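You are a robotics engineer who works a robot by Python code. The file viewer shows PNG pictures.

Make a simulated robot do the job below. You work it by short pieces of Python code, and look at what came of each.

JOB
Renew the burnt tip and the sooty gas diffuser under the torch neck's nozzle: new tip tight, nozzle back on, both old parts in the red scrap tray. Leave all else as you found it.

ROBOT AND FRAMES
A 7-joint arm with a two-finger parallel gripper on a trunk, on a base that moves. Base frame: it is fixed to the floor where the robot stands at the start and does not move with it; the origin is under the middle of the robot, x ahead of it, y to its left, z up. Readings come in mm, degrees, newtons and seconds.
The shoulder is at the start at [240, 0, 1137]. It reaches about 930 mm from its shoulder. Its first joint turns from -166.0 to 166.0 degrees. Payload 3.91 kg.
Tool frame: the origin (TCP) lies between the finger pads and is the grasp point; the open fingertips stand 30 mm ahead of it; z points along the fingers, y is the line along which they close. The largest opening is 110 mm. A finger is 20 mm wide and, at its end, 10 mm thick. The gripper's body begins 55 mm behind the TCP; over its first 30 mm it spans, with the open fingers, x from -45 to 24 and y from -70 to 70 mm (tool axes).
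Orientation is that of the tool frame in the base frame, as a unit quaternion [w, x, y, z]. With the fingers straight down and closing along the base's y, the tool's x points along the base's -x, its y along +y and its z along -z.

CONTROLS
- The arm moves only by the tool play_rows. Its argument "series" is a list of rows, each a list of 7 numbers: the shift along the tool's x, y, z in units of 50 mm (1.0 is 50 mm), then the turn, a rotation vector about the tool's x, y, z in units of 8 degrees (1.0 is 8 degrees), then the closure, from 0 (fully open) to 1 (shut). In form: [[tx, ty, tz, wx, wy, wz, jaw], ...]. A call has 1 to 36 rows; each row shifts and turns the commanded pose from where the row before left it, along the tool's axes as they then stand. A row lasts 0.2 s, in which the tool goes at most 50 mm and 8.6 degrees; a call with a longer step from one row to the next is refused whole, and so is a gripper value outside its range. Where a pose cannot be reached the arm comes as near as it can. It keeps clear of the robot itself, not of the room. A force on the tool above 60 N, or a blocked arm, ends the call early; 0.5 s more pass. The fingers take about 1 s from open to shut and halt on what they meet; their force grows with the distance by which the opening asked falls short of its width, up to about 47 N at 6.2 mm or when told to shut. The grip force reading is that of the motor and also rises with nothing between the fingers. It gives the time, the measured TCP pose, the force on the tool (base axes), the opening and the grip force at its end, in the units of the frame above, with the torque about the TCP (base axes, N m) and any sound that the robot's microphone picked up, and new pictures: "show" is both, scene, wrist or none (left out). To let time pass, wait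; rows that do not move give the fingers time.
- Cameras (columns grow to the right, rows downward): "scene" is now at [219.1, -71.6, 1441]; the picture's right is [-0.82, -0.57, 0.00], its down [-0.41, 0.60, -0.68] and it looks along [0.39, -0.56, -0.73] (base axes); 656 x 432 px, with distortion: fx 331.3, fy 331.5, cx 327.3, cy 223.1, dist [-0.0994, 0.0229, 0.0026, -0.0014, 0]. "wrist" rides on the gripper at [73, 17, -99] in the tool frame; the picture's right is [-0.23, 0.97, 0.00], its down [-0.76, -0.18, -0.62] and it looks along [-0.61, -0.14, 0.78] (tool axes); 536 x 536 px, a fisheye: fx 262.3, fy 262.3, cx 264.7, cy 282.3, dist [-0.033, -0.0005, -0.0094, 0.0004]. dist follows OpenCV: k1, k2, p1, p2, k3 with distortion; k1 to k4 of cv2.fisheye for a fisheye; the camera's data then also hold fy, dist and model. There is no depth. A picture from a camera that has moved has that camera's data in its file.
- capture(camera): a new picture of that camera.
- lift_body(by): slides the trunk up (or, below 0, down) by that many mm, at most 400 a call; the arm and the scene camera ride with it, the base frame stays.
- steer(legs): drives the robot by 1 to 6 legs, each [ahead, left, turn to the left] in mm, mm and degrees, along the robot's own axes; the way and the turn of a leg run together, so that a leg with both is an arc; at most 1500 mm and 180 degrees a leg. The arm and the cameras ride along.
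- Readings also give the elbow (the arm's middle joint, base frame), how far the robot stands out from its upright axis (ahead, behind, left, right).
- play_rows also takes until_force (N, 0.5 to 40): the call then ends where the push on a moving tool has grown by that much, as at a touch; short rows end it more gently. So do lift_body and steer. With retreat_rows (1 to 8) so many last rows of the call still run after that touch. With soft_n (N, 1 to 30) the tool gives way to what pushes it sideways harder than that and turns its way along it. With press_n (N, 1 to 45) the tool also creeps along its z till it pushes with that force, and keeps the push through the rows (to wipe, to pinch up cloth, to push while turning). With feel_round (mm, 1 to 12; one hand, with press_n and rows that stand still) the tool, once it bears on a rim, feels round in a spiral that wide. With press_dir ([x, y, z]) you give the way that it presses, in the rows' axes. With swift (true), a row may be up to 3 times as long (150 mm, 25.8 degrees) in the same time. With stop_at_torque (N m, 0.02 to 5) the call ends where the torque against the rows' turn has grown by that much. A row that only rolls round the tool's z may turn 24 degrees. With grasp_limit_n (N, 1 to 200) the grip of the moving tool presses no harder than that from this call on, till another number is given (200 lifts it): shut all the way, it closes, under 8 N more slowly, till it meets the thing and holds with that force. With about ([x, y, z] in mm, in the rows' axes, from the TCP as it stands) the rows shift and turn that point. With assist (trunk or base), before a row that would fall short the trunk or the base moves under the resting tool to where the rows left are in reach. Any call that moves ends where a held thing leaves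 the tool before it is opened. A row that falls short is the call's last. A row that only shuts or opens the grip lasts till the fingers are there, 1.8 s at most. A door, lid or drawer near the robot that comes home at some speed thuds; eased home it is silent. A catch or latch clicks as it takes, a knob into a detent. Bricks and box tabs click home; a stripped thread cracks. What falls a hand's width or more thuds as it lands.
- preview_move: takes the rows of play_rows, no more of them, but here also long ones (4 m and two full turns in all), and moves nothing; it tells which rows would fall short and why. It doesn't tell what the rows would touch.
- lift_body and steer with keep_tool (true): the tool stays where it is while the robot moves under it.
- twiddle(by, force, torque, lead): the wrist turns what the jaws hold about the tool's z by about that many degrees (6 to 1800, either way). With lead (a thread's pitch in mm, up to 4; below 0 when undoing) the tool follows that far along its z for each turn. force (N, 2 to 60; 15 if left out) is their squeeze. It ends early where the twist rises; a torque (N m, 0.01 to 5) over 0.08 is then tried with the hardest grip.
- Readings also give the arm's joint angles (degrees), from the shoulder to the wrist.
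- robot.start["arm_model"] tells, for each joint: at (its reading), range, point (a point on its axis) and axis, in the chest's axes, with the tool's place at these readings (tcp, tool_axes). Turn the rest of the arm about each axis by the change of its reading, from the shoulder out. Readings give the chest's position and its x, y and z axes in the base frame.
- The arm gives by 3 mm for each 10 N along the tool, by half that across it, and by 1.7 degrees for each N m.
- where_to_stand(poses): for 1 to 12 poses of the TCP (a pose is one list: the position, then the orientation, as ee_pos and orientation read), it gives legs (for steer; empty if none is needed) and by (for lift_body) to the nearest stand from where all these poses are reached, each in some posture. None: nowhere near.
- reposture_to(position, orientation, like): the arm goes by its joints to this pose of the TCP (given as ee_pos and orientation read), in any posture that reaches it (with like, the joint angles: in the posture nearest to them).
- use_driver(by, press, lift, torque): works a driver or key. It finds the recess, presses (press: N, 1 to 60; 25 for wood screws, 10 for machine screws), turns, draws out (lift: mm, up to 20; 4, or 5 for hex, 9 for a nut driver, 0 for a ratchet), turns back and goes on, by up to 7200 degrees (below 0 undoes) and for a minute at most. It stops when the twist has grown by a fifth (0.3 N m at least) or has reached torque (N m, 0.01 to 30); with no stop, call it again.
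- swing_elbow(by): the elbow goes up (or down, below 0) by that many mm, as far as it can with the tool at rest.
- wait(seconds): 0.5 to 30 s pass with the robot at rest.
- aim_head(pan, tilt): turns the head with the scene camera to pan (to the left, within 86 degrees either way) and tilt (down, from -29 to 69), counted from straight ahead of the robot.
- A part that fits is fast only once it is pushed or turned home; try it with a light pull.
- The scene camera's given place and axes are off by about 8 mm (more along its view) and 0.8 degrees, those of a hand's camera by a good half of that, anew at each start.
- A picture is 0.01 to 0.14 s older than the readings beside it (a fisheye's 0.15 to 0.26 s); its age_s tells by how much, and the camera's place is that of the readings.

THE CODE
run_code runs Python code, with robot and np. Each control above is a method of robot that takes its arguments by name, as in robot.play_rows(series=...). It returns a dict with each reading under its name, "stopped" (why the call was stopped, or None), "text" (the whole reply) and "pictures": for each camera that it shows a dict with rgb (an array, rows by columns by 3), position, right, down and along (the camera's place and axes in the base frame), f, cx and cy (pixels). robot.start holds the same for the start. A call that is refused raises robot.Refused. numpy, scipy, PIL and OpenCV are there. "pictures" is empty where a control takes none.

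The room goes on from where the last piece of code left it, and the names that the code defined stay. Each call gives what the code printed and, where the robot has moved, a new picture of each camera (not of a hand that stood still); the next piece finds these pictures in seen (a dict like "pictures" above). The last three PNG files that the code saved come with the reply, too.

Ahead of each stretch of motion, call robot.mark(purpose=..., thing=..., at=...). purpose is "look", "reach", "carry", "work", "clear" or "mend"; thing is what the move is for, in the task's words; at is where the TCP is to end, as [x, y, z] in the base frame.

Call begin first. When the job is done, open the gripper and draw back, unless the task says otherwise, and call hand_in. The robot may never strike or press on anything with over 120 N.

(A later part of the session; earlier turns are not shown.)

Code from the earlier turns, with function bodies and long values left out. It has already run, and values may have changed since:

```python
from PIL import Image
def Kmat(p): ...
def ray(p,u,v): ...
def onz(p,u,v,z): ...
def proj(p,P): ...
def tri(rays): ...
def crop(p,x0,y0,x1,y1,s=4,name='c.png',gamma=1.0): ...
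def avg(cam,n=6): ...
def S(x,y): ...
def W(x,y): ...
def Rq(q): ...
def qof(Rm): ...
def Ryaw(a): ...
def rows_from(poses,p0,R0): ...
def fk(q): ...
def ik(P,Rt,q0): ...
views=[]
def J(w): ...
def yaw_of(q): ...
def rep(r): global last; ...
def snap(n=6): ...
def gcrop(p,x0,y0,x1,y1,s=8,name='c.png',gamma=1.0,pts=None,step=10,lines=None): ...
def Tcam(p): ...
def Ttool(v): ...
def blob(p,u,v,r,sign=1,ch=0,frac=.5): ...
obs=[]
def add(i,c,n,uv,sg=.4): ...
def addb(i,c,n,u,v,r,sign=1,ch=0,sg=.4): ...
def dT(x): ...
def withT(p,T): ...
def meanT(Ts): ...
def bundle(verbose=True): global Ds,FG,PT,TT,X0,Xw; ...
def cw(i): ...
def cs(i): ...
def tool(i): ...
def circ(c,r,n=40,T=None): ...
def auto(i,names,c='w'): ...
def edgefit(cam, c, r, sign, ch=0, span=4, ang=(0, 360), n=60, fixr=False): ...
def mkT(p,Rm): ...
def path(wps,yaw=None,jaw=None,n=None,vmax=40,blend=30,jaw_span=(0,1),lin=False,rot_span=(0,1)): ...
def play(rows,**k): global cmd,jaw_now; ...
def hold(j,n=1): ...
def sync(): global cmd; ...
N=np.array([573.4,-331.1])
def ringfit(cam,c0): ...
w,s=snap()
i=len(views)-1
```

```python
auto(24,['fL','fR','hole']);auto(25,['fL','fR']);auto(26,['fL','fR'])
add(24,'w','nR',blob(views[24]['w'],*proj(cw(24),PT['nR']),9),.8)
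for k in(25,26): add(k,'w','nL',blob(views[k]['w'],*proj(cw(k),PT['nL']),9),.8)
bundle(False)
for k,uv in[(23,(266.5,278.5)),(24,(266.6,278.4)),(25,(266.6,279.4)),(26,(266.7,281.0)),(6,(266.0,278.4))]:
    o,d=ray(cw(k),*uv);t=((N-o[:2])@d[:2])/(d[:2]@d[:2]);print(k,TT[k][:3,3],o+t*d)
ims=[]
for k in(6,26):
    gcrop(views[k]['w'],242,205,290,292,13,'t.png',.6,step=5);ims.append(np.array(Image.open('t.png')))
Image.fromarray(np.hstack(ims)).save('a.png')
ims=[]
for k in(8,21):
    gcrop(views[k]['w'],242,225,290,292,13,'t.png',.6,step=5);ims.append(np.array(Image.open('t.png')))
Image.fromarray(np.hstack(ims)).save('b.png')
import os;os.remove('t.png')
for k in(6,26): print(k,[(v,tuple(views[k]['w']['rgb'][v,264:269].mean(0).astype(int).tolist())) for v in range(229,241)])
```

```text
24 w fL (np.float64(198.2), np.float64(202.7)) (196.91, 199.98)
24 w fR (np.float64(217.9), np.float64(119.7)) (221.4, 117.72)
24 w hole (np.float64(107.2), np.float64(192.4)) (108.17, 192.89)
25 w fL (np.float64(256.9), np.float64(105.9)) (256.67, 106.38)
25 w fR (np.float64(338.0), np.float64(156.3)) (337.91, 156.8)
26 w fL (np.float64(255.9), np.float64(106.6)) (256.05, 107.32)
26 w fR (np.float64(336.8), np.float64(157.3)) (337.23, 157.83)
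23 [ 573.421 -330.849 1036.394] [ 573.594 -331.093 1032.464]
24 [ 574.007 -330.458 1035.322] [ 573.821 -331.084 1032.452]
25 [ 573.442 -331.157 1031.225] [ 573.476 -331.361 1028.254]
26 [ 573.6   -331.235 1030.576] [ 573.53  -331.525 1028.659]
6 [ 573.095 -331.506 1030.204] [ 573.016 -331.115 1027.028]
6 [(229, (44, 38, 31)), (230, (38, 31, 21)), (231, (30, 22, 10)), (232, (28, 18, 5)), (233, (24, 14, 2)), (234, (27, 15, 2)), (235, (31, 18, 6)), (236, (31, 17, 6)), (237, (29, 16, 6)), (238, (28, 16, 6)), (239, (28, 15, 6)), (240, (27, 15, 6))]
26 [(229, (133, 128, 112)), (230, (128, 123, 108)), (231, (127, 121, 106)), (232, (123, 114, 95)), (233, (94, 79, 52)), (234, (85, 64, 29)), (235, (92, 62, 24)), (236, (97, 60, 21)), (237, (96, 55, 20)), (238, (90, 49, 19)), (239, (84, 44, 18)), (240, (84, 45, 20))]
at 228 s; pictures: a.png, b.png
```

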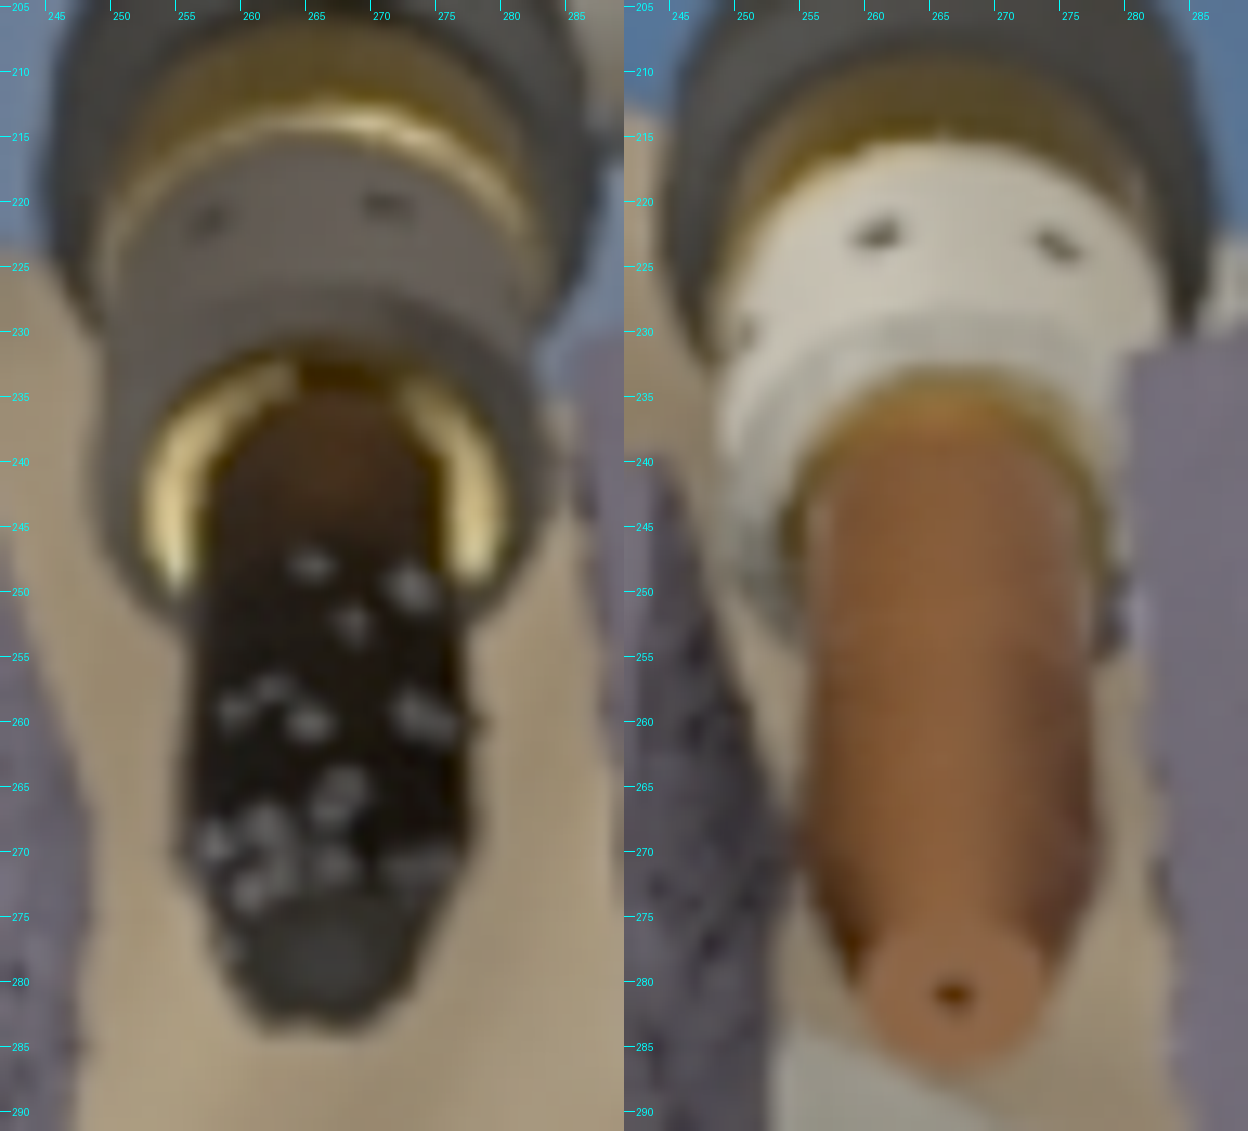

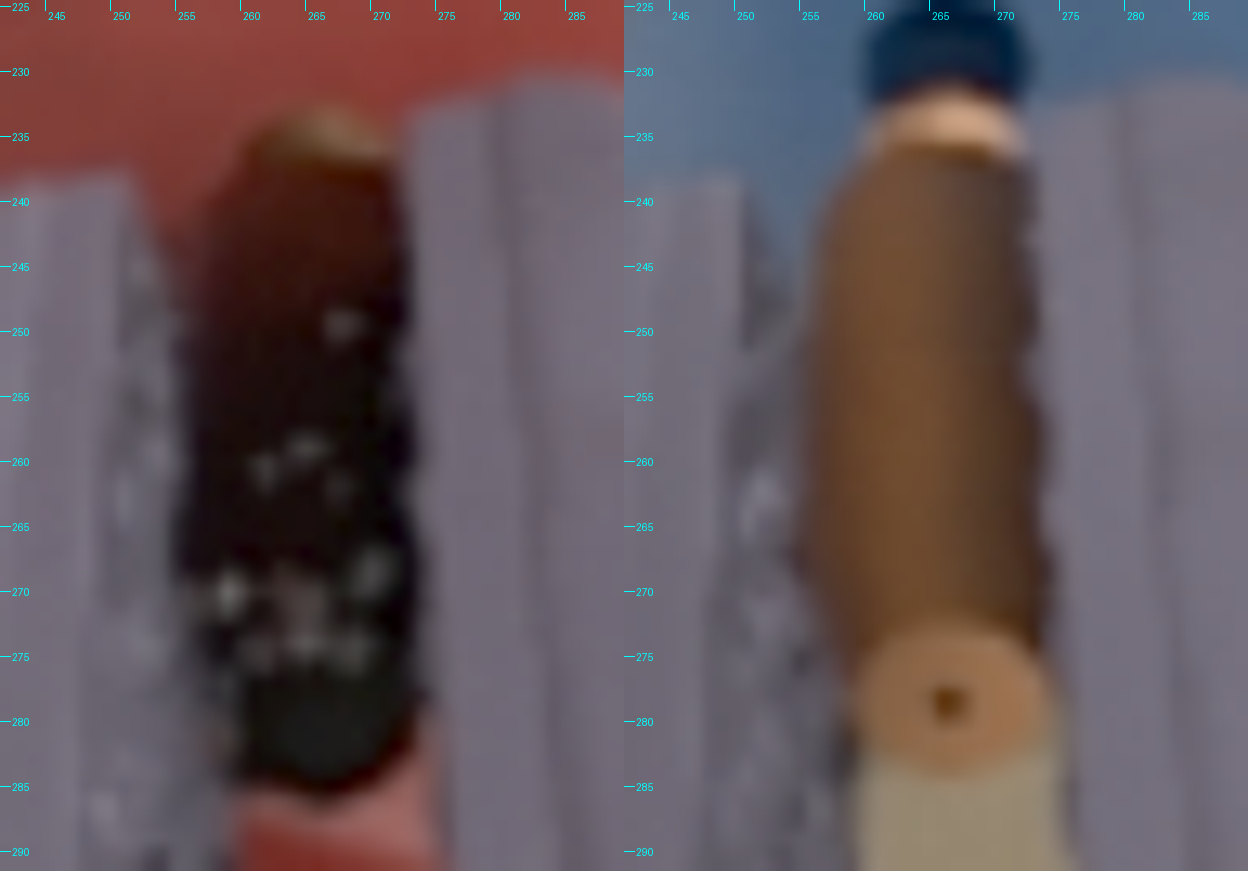

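```python
obs[:]=[o for o in obs if o[0]!=24]
cmd=TT[26].copy();jaw_now=J(18.7)
robot.mark(purpose="work",thing="new tip",at=[*N,1030.6])
r=play(hold(1.0),grasp_limit_n=200)
r=play([[0,0,0,0,0,5/8,1.0]]*10,stop_at_torque=0.3)
for k in range(4):
    q=robot.capture(camera='wrist');print({a:b for a,b in q.items() if a in('torque','wrist_force','clock')})
w,s=snap();i=len(views)-1
gcrop(w,242,205,290,292,12,'a.png',.6,step=5)
```

```text
t 228.5 pos [573.4, -330.9, 1030.6] yaw -150.3 z [ 0.014  0.002 -1.   ] F [-0.1, 0.1, 0.1] T [0.08, 0.02, -0.01] w 10.4 gf 46.9 q [-4.7, 79.0, 67.0, 108.5, -85.5, -115.3, 50.0] stop None ['mean force: [-0.04, -0.12, -0.06]', "joints allow a turn about the tool's z of: [120.0, -220.0]"]
   read-cmd [-0.2  0.3  0. ]
t 232.1 pos [573.4, -331.2, 1030.5] yaw 159.7 z [ 0.017 -0.005 -1.   ] F [1.9, -0.5, 0.3] T [-0.17, -0.02, 0.11] w 10.2 gf 47.9 q [-9.3, 93.4, 78.2, 108.8, -96.1, -99.9, 100.0] stop None ["joints allow a turn about the tool's z of: [70.0, -280.0]"]
   read-cmd [-0.2  0.  -0.1]
{}
{}
{}
{}
view 27
at 232 s; pictures: scene, wrist, a.png
```

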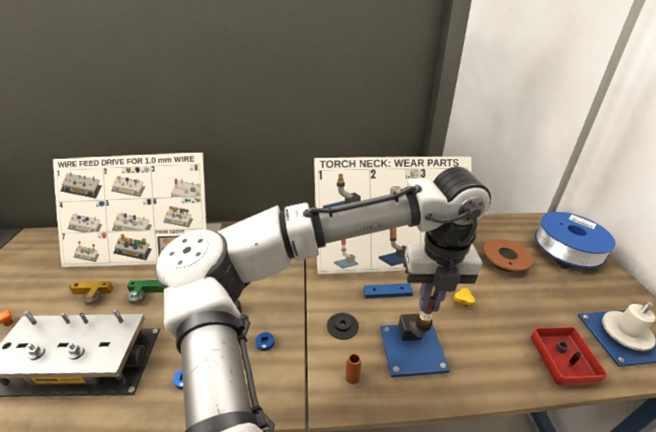

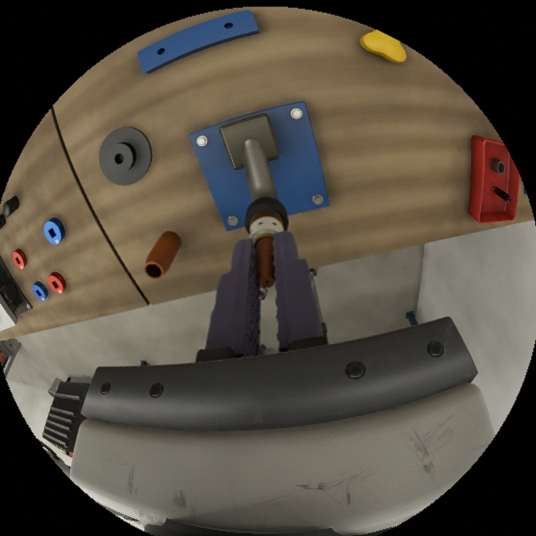

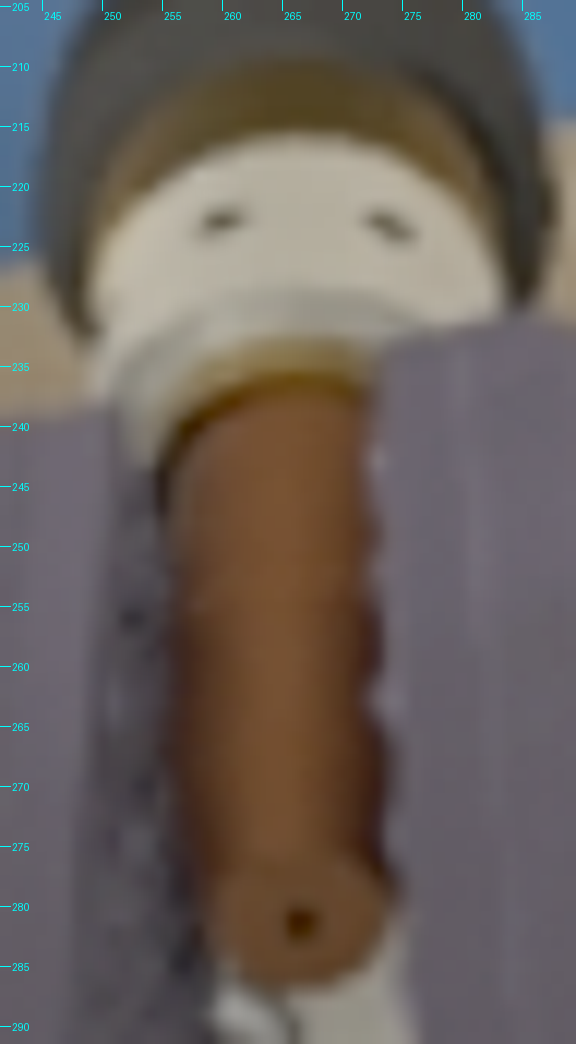

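```python
robot.mark(purpose="work",thing="new tip",at=[*N,1030.6])
print(cmd[:3,2])
cmd[:3,:3]=meanT([cmd,Ttool(views[27])])[:3,:3]
piv=(cmd@[0,0,18,1])[:3]+[0,0,18]
r=play(path([piv],yaw=115,n=9,lin=True),stop_at_torque=0.07)
r=rep(robot.wait(seconds=0.5))
w,s=snap();i=len(views)-1
gcrop(w,242,205,290,292,12,'a.png',.6,step=5)
```

```text
[ 0.013 -0.    -1.   ]
t 233.2 pos [573.3, -331.3, 1030.5] yaw 149.1 z [ 0.009 -0.005 -1.   ] F [-0.3, -1.5, -0.5] T [-0.06, 0.02, -0.1] w 10.3 gf 47.9 q [-9.8, 95.9, 79.9, 108.6, -98.2, -97.5, 111.0] stop stopped in row 3: the torque grew by the amount asked; the commanded pose is now the measured one ["joints allow a turn about the tool's z of: [60.0, -290.0]", 'stopped in row 3: the torque grew by the amount asked; the commanded pose is now the measured one']
   read-cmd [-0.6 -0.  -0.1]
   resync position
t 233.7 pos [573.3, -331.2, 1030.5] yaw 149.3 z [ 0.013 -0.006 -1.   ] F [0.1, -0.9, 0.4] T [-0.04, 0.0, -0.1] w 10.3 gf 47.6 q [-9.8, 95.9, 79.9, 108.6, -98.2, -97.5, 110.9] stop None ['mean force: [-0.18, -0.78, 0.2]']
view 28
at 234 s; pictures: scene, wrist, a.png
```

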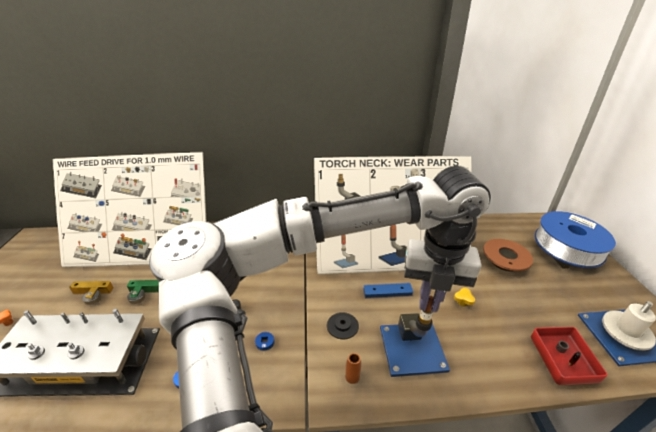

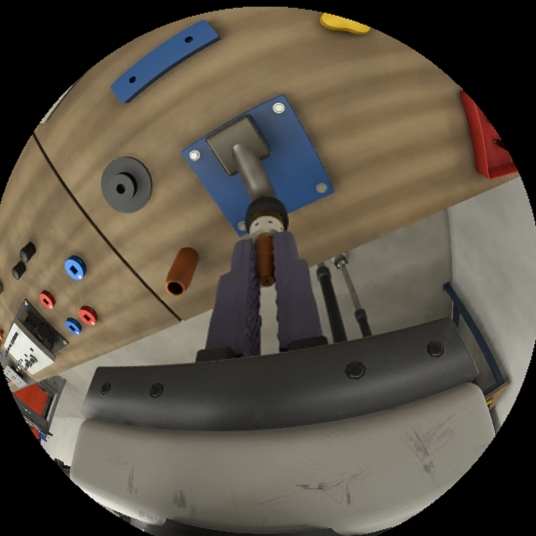

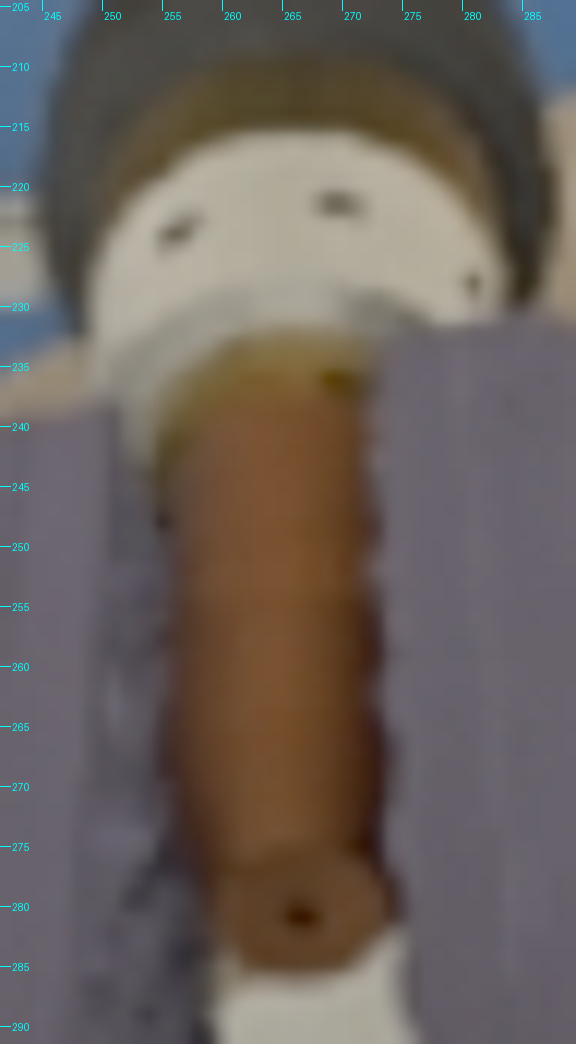

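```python
cmd=Ttool(views[28])
robot.mark(purpose="work",thing="new tip",at=[*N,1030.6])
piv=(cmd@[0,0,18,1])[:3]+[0,0,18]
r=play(path([piv],yaw=109,n=8,lin=True),stop_at_torque=0.55)
w,s=snap();i=len(views)-1
gcrop(w,242,205,290,292,12,'a.png',.6,step=5)
```

```text
t 236.1 pos [573.3, -331.2, 1030.5] yaw 109.7 z [-0.002  0.001 -1.   ] F [0.2, 0.2, 2.1] T [-0.06, -0.02, 0.14] w 9.9 gf 46.8 q [-9.3, 93.7, 78.4, 108.1, -97.2, -99.8, 150.5] stop None ["joints allow a turn about the tool's z of: [20.0, -330.0]"]
   read-cmd [-0.2  0.1 -0. ]
view 29
at 236 s; pictures: scene, wrist, a.png
```

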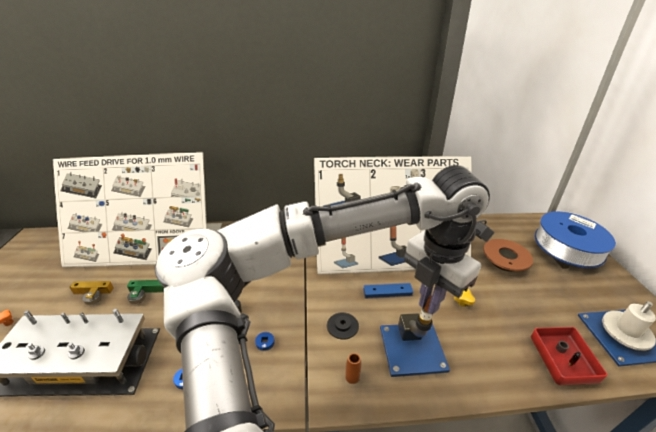

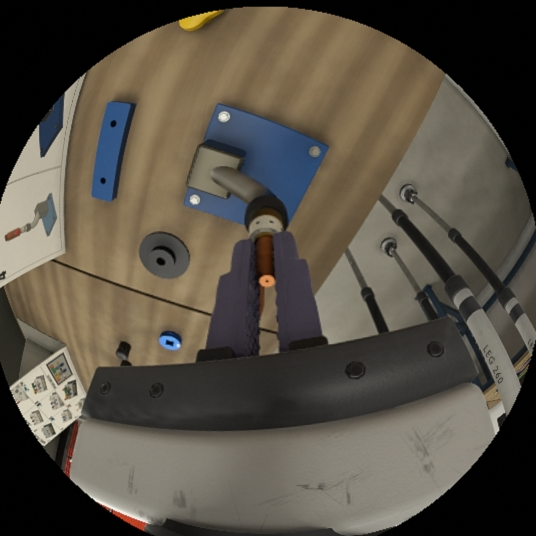

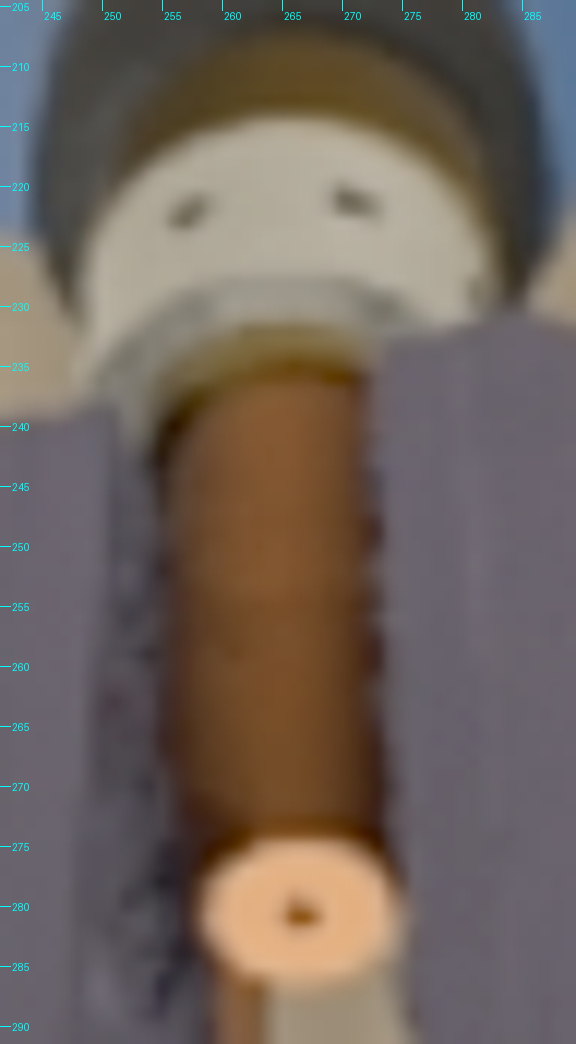

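```python
robot.mark(purpose="work",thing="new tip",at=[*N,1031])
r=play(path([cmd[:3,3]+[0,0,2.5]],n=2,lin=True)+hold(1.0,2))
if r['wrist_force'][2]<-3.5:
    robot.mark(purpose="clear",thing="new tip",at=list(cmd[:3,3]))
    play(hold(J(24)))
    snap()
    robot.mark(purpose="reach",thing="nozzle",at=[572.7,-190.8,897.5])
    rows=path([[*cmd[:2,3],1092],[572.7,-190.8,1088],[572.7,-190.8,898]],yaw=-75,blend=[28,70],jaw=J(48),jaw_span=(0,.3),rot_span=(.03,.93))
    pv=robot.preview_move(series=rows)['text'];print(len(rows),pv,sum(q[5] for q in rows)*8)
    if pv.startswith('every') and sum(q[5] for q in rows)<0:
        r=play(rows)
w,s=snap();i=len(views)-1
gcrop(w,200,185,340,335,7,'a.png',.7,pts=proj(cw(i),[(tool(i)@[0,0,z,1])[:3] for z in(-17,47)]));gcrop(s,405,280,455,335,16,'b.png',.8)
gcrop(views[i-1]['w'],242,205,290,292,12,'c.png',.6,step=5)
```

```text
t 237.0 pos [573.3, -331.2, 1030.6] yaw 109.4 z [-0.001 -0.002 -1.   ] F [-0.5, -0.1, -5.6] T [-0.05, 0.05, 0.04] w 9.9 gf 46.8 q [-9.3, 93.7, 78.3, 108.1, -97.3, -99.9, 150.6] stop None ['mean force: [-0.68, -0.03, -5.15]', "joints allow a turn about the tool's z of: [20.0, -330.0]"]
   read-cmd [-0.2  0.1 -2.4]
t 238.0 pos [573.3, -331.3, 1030.8] yaw 109.5 z [-0.001 -0.002 -1.   ] F [-0.5, 0.1, 0.3] T [-0.01, -0.02, 0.02] w 24.2 gf 0.1 q [-9.3, 93.7, 78.3, 108.1, -97.2, -99.9, 150.6] stop None ['mean force: [-0.28, 0.14, 0.26]', "joints allow a turn about the tool's z of: [20.0, -330.0]"]
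   read-cmd [-0.2  0.  -2.2]
view 30
36 every row is in reach -176.00000000000006
t 245.7 pos [572.6, -191.0, 896.5] yaw -74.9 z [-0.003  0.002 -1.   ] F [-0.2, 0.5, -1.2] T [-0.01, -0.05, -0.02] w 49.0 gf 0.0 q [-30.9, 104.3, 103.6, 126.7, -94.1, -70.8, -18.5] stop None ["joints allow a turn about the tool's z of: [190.0, -150.0]"]
   read-cmd [-0.1 -0.2 -1.5]
view 31
at 246 s; pictures: scene, wrist, a.png, b.png, c.png
```

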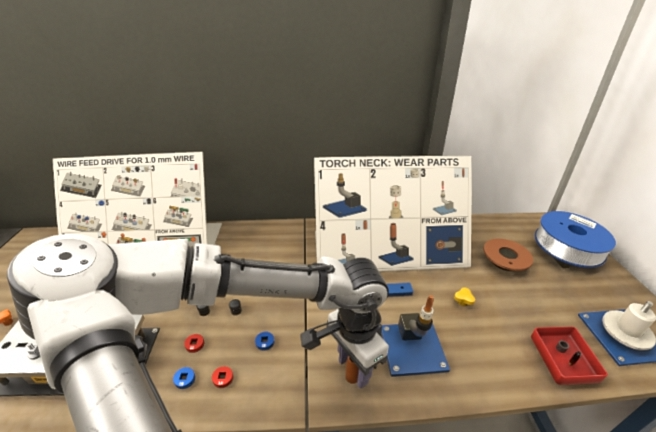

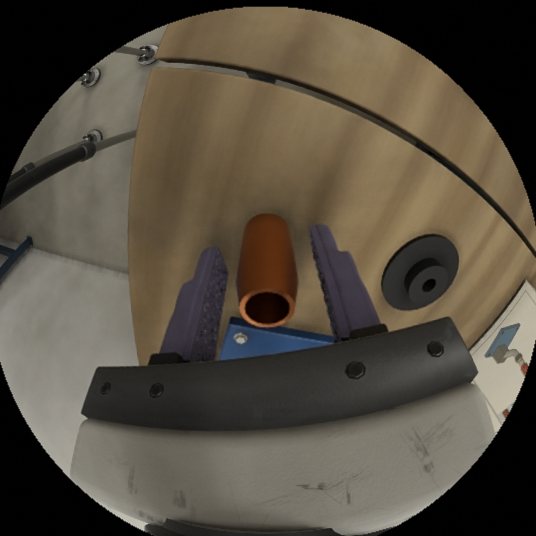

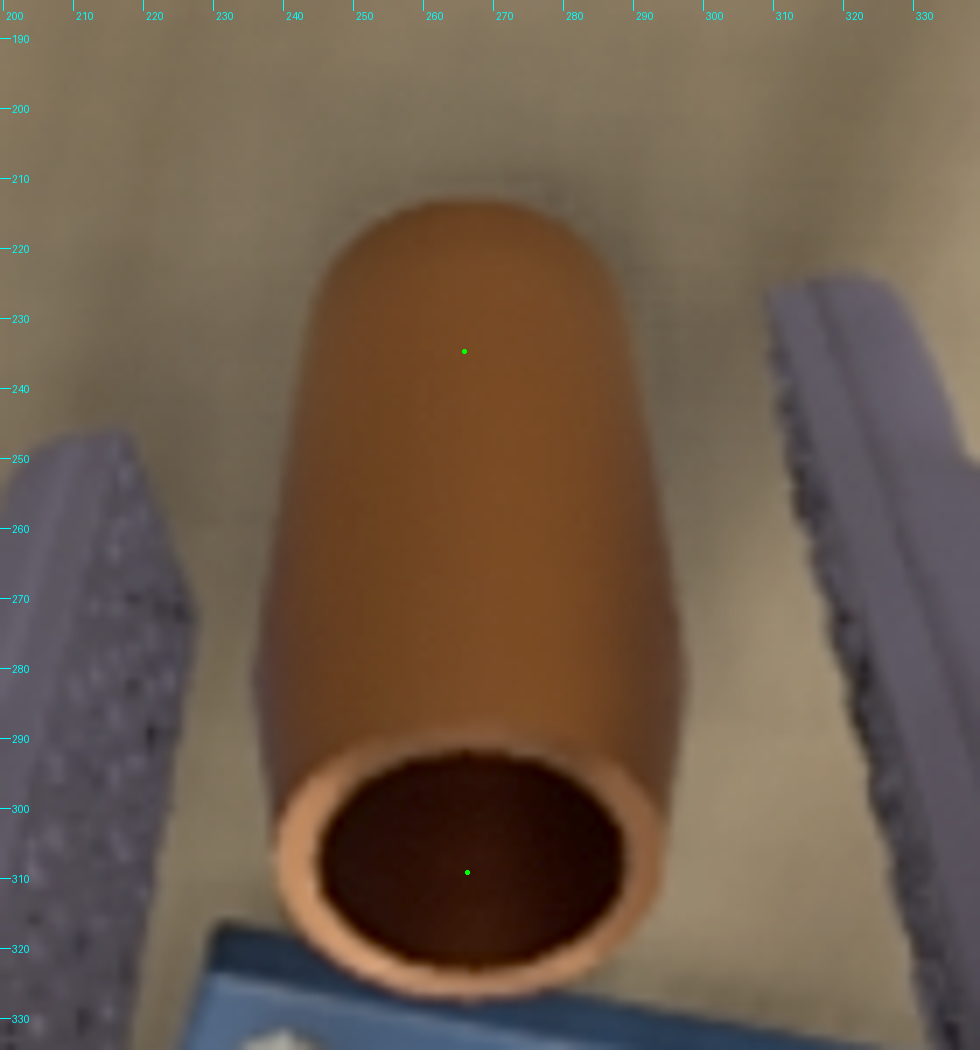

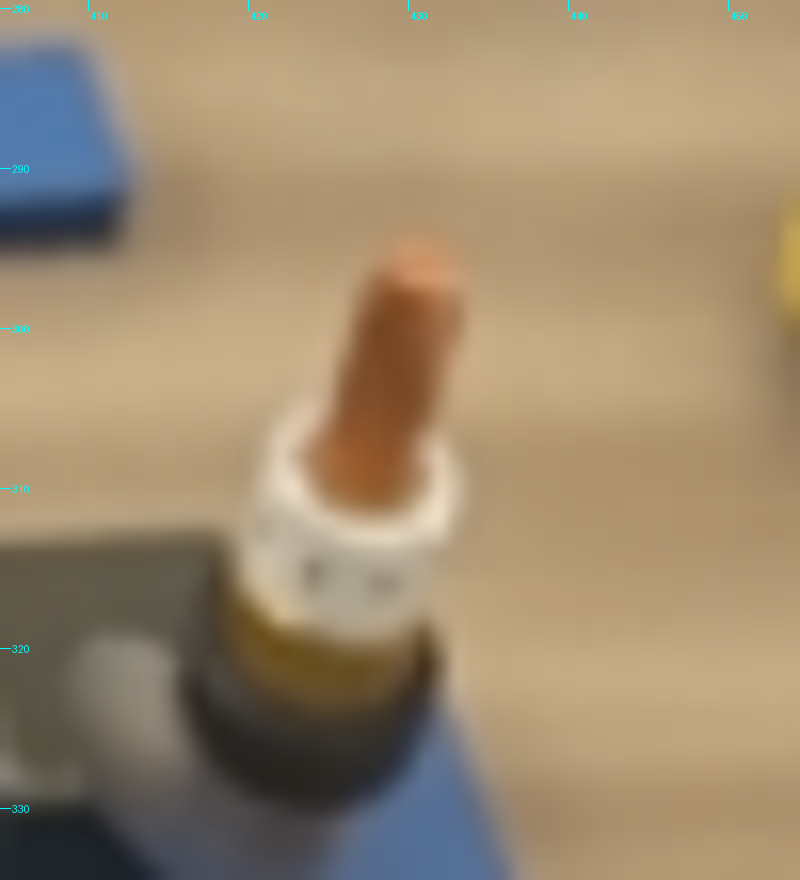

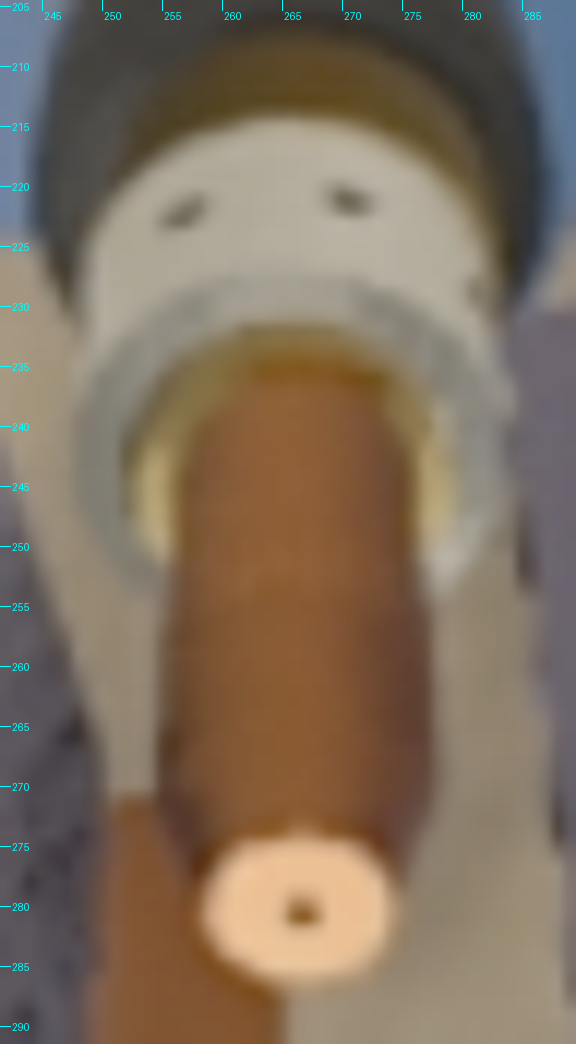

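```python
cmd[:3,3]=[572.6,-190.9,896.7]
robot.mark(purpose="reach",thing="nozzle",at=list(cmd[:3,3]))
r=play(hold(1.0),grasp_limit_n=200)
if 26<r['grip_width']<31:
    robot.mark(purpose="carry",thing="nozzle",at=[573.7,-331.3,1049])
    r=play(path([[*cmd[:2,3],1118],[573.7,-331.3,1122],[573.7,-331.3,1049]],yaw=-75,blend=[65,28]))
w,s=snap();i=len(views)-1
auto(i,['nL','nR','fL','hole']);bundle(False);print(TT[i]);print('end',TT[i]@[0,0,48,1],'orig',TT[3]@[0,0,48,1],TT[3][:3,3])
gcrop(w,215,170,320,335,8,'a.png',.7,pts=proj(cw(i),[(tool(i)@[0,0,z,1])[:3] for z in(-17,47)]),lines=[proj(cw(i),circ([0,0,TT[i][2,3]-963],15,T=TT[i]))]);gcrop(s,405,265,460,335,14,'b.png',.8)
```

```text
t 246.4 pos [572.4, -191.0, 896.4] yaw -74.9 z [-0.003  0.002 -1.   ] F [0.1, 0.6, -0.4] T [0.01, -0.03, 0.02] w 28.3 gf 46.8 q [-30.9, 104.3, 103.6, 126.7, -94.1, -70.8, -18.5] stop None ['mean force: [0.4, 0.17, 0.15]', "joints allow a turn about the tool's z of: [190.0, -150.0]"]
   read-cmd [-0.2 -0.1 -0.3]
t 250.1 pos [574.9, -331.2, 1049.5] yaw -74.9 z [-0.003  0.002 -1.   ] F [0.6, 0.2, -1.0] T [0.0, 0.01, 0.03] w 28.3 gf 47.0 q [-11.1, 106.6, 84.9, 107.1, -107.6, -90.0, -21.9] stop None ["joints allow a turn about the tool's z of: [190.0, -150.0]"]
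   read-cmd [1.2 0.1 0.5]
view 32
32 w nL (np.float64(247.8), np.float64(127.2)) (248.42, 126.71)
32 w nR (np.float64(225.6), np.float64(205.6)) (226.34, 205.16)
32 w fL (np.float64(333.1), np.float64(154.7)) (333.49, 154.17)
32 w hole (np.float64(417.0), np.float64(189.0)) (417.47, 188.66)
[[  -0.26     0.966   -0.004  574.374]
 [   0.966    0.26     0.001 -330.037]
 [   0.001   -0.003   -1.    1049.959]
 [   0.       0.       0.       1.   ]]
end [ 574.203 -330.01  1001.959    1.   ] orig [ 573.828 -331.744  963.934    1.   ] [ 573.909 -331.682 1011.934]
at 250 s; pictures: scene, wrist, a.png, b.png
```

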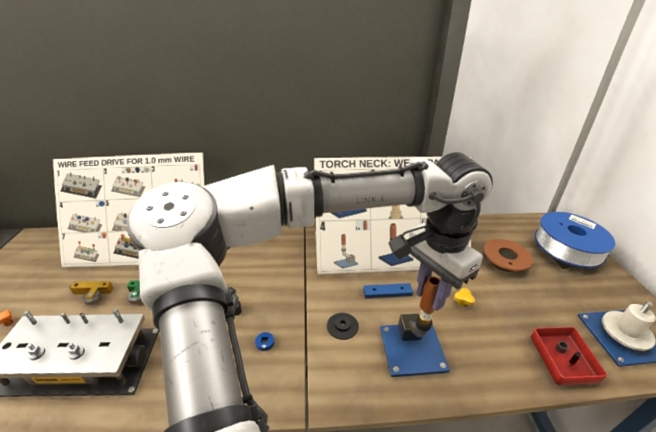

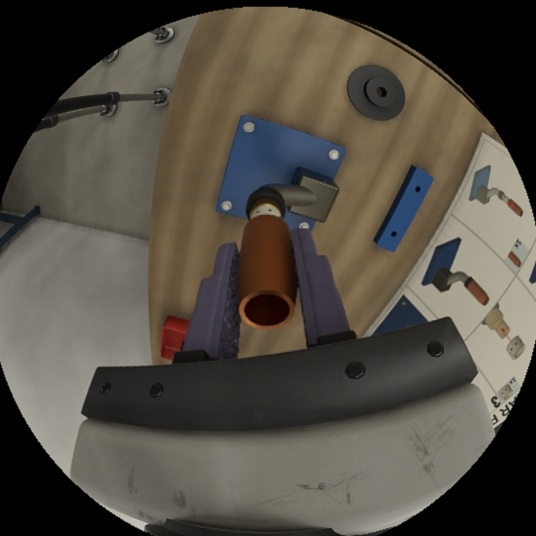

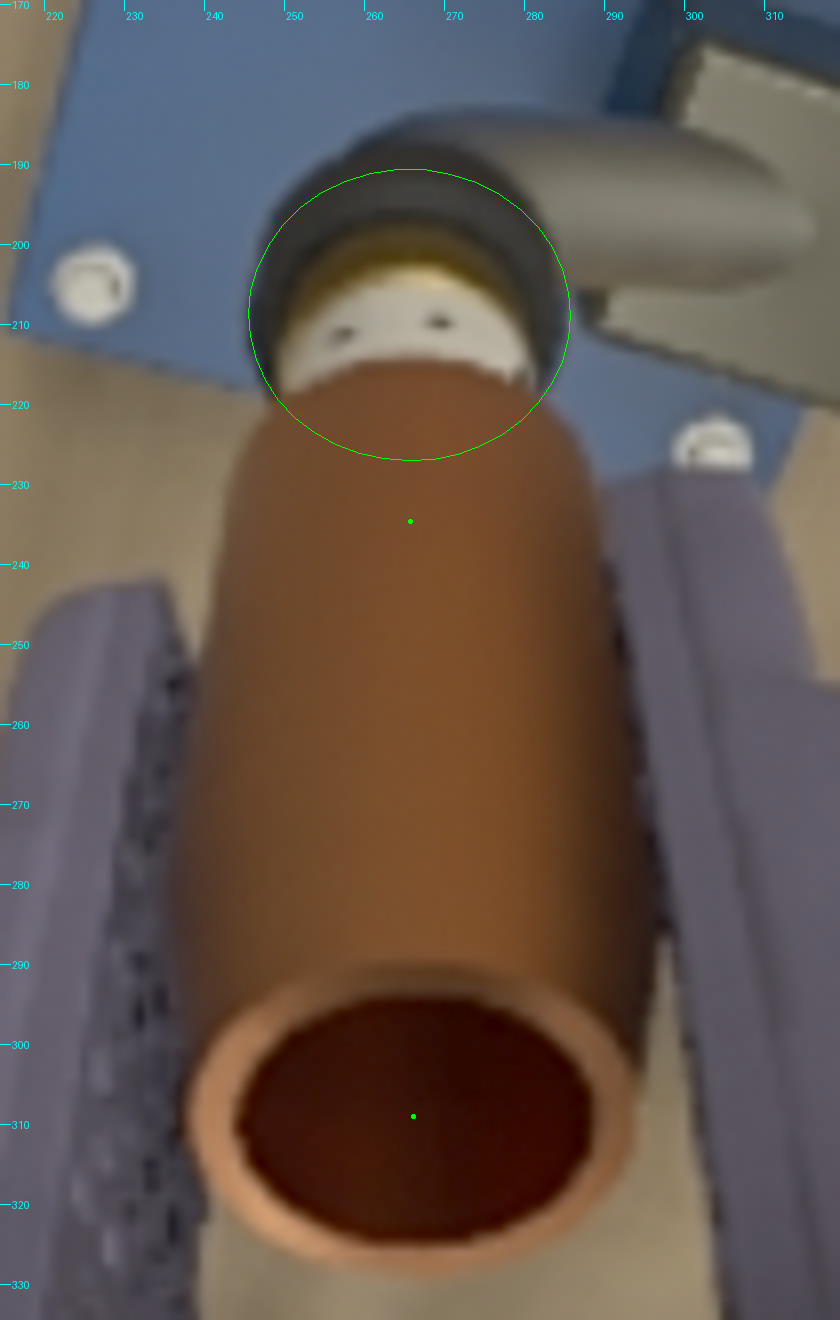

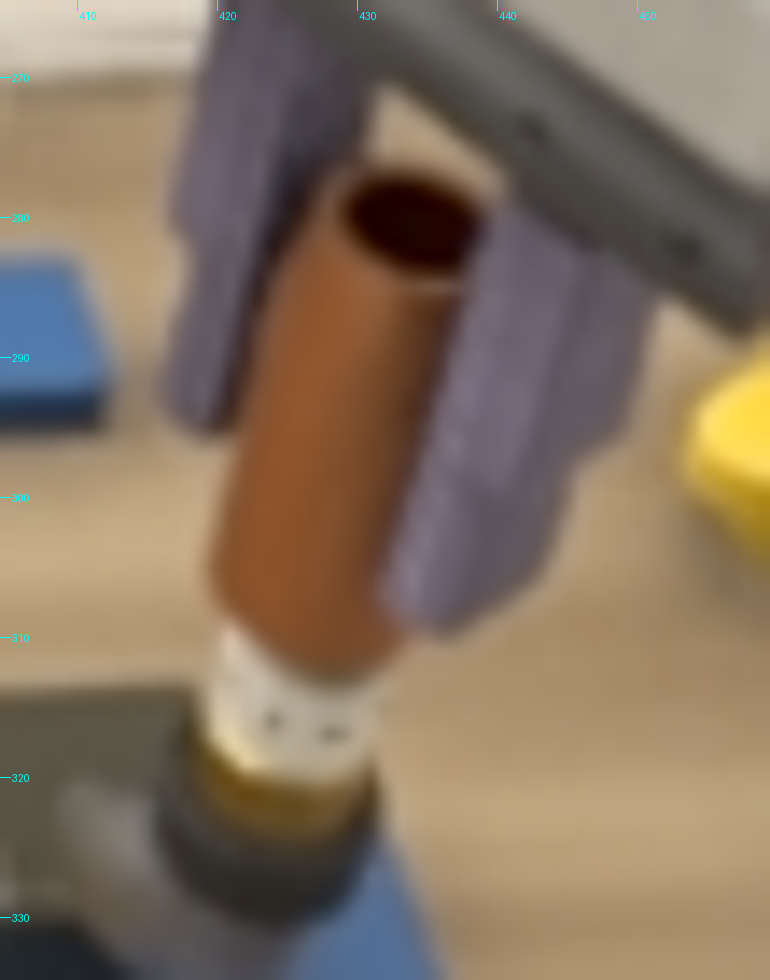

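```python
a=cmd[:3,3]+[-.6,-.6,-3]
robot.mark(purpose="carry",thing="nozzle",at=[573.7,-331.3,1012])
r=play(path([a,[a[0],a[1],1008]],n=14,lin=True,blend=1),until_force=6)
w,s=snap();i=len(views)-1
auto(i,['nL','nR','fL','hole']);bundle(False);print(TT[i]);print('end',TT[i]@[0,0,48,1])
gcrop(w,215,170,320,335,7,'a.png',.7,lines=[proj(cw(i),circ([0,0,TT[i][2,3]-963],15,T=TT[i]))]);gcrop(s,405,275,460,340,14,'b.png',.8)
```

```text
t 253.1 pos [573.8, -332.0, 1017.9] yaw -74.9 z [-0.002  0.007 -1.   ] F [0.3, 1.7, -3.8] T [0.03, -0.01, 0.0] w 28.3 gf 47.5 q [-10.4, 104.0, 87.6, 108.2, -104.3, -88.2, -23.0] stop stopped in row 13: the force on the tool changed by as much as was asked; the commanded pose now lies on the row's line, as far along as the tool got ["joints allow a turn about the tool's z of: [190.0, -150.0]", "stopped in row 13: the force on the tool changed by as much as was asked; the commanded pose now lies on the row's line, as far along as the tool got"]
   read-cmd [ 0.7 -0.1  9.9]
   resync position
view 33
33 w nL (np.float64(247.0), np.float64(128.6)) (246.51, 128.59)
33 w nR (np.float64(222.7), np.float64(216.0)) (222.23, 216.23)
33 w fL (np.float64(342.0), np.float64(159.9)) (341.73, 159.76)
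33 w hole (np.float64(430.7), np.float64(198.1)) (430.68, 197.9)
[[  -0.26     0.966   -0.002  573.617]
 [   0.966    0.26     0.006 -331.634]
 [   0.006    0.      -1.    1017.68 ]
 [   0.       0.       0.       1.   ]]
end [ 573.541 -331.334  969.681    1.   ]
at 253 s; pictures: scene, wrist, a.png, b.png
```

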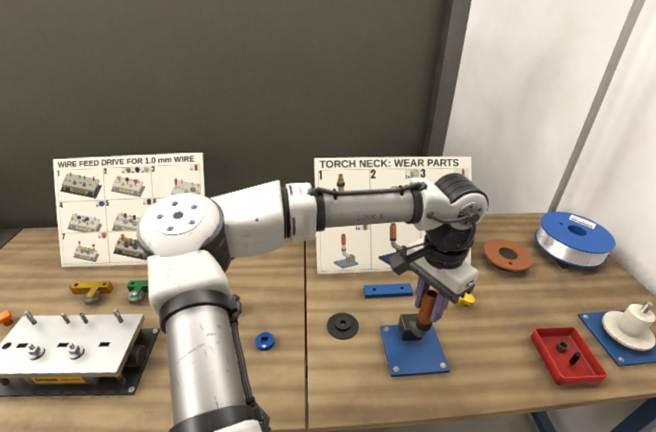

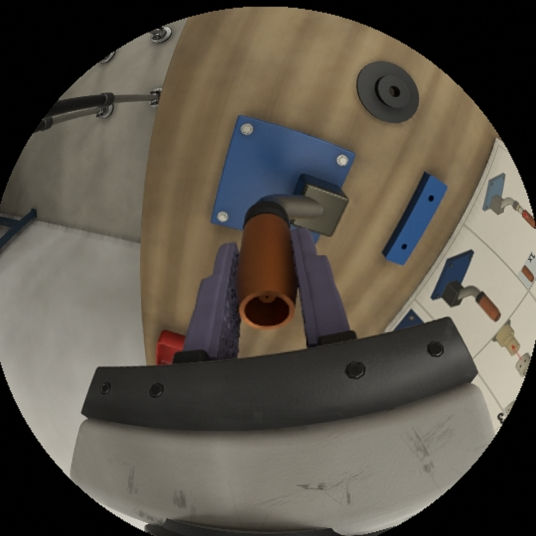

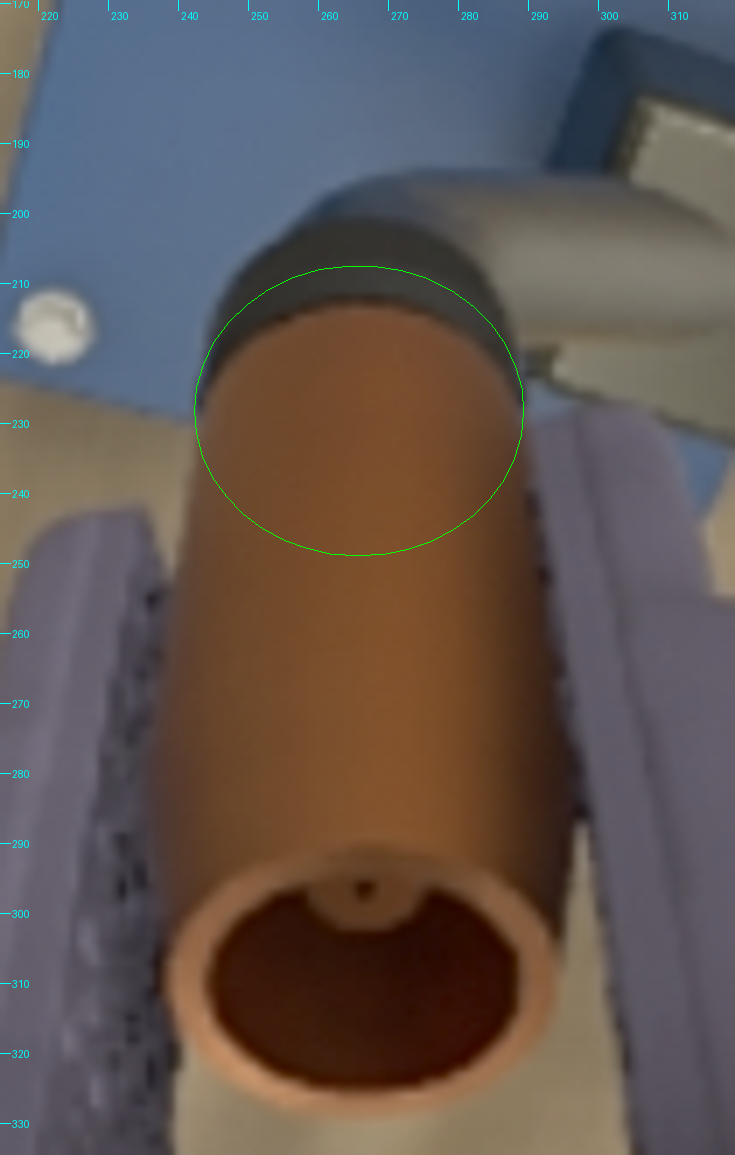

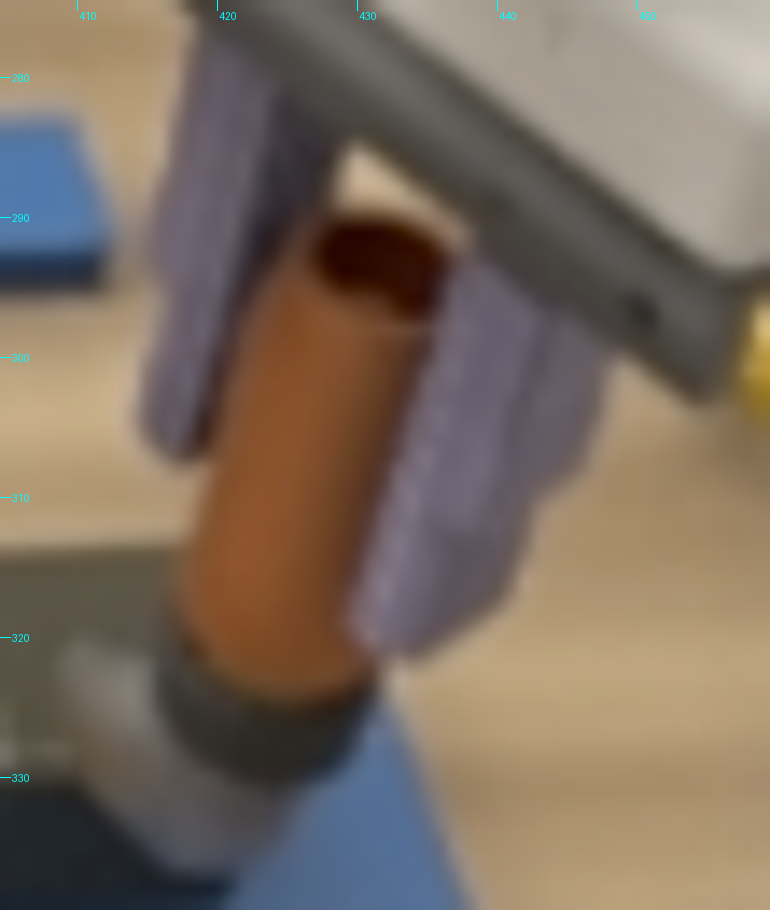

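```python
cmd=TT[33].copy()
robot.mark(purpose="work",thing="nozzle",at=[573.7,-331.3,1011.5])
r=play(path([[573.6,-331.3,1001]],yaw=-75,n=9,lin=True,rot_span=(0,.3)),until_force=30)
w,s=snap();i=len(views)-1
auto(i,['nL','nR','fL','hole']);bundle(False);print(TT[i][:3,3],'orig',TT[3][:3,3])
ims=[]
for k in(3,i):
    gcrop(views[k]['w'],225,190,305,335,8,'t.png',.6,step=10);ims.append(np.array(Image.open('t.png')))
Image.fromarray(np.hstack(ims)).save('a.png');os.remove('t.png')
```

```text
t 255.2 pos [573.9, -331.6, 1011.2] yaw -74.9 z [ 0.005 -0.006 -1.   ] F [1.4, 1.8, 18.0] T [0.09, 0.01, -0.02] w 28.3 gf 46.9 q [-10.7, 103.2, 88.0, 109.0, -102.8, -87.4, -23.3] stop None ["joints allow a turn about the tool's z of: [190.0, -150.0]", 'heard: snap']
   read-cmd [ 0.3 -0.3 10.2]
view 34
34 w nL (np.float64(244.8), np.float64(127.8)) (245.02, 127.73)
34 w nR (np.float64(220.2), np.float64(217.3)) (220.5, 217.25)
34 w fL (np.float64(342.5), np.float64(159.6)) (342.47, 159.52)
34 w hole (np.float64(432.4), np.float64(198.5)) (432.32, 198.35)
[ 573.581 -331.207 1011.311] orig [ 573.918 -331.702 1011.94 ]
at 255 s; pictures: scene, wrist, a.png
```

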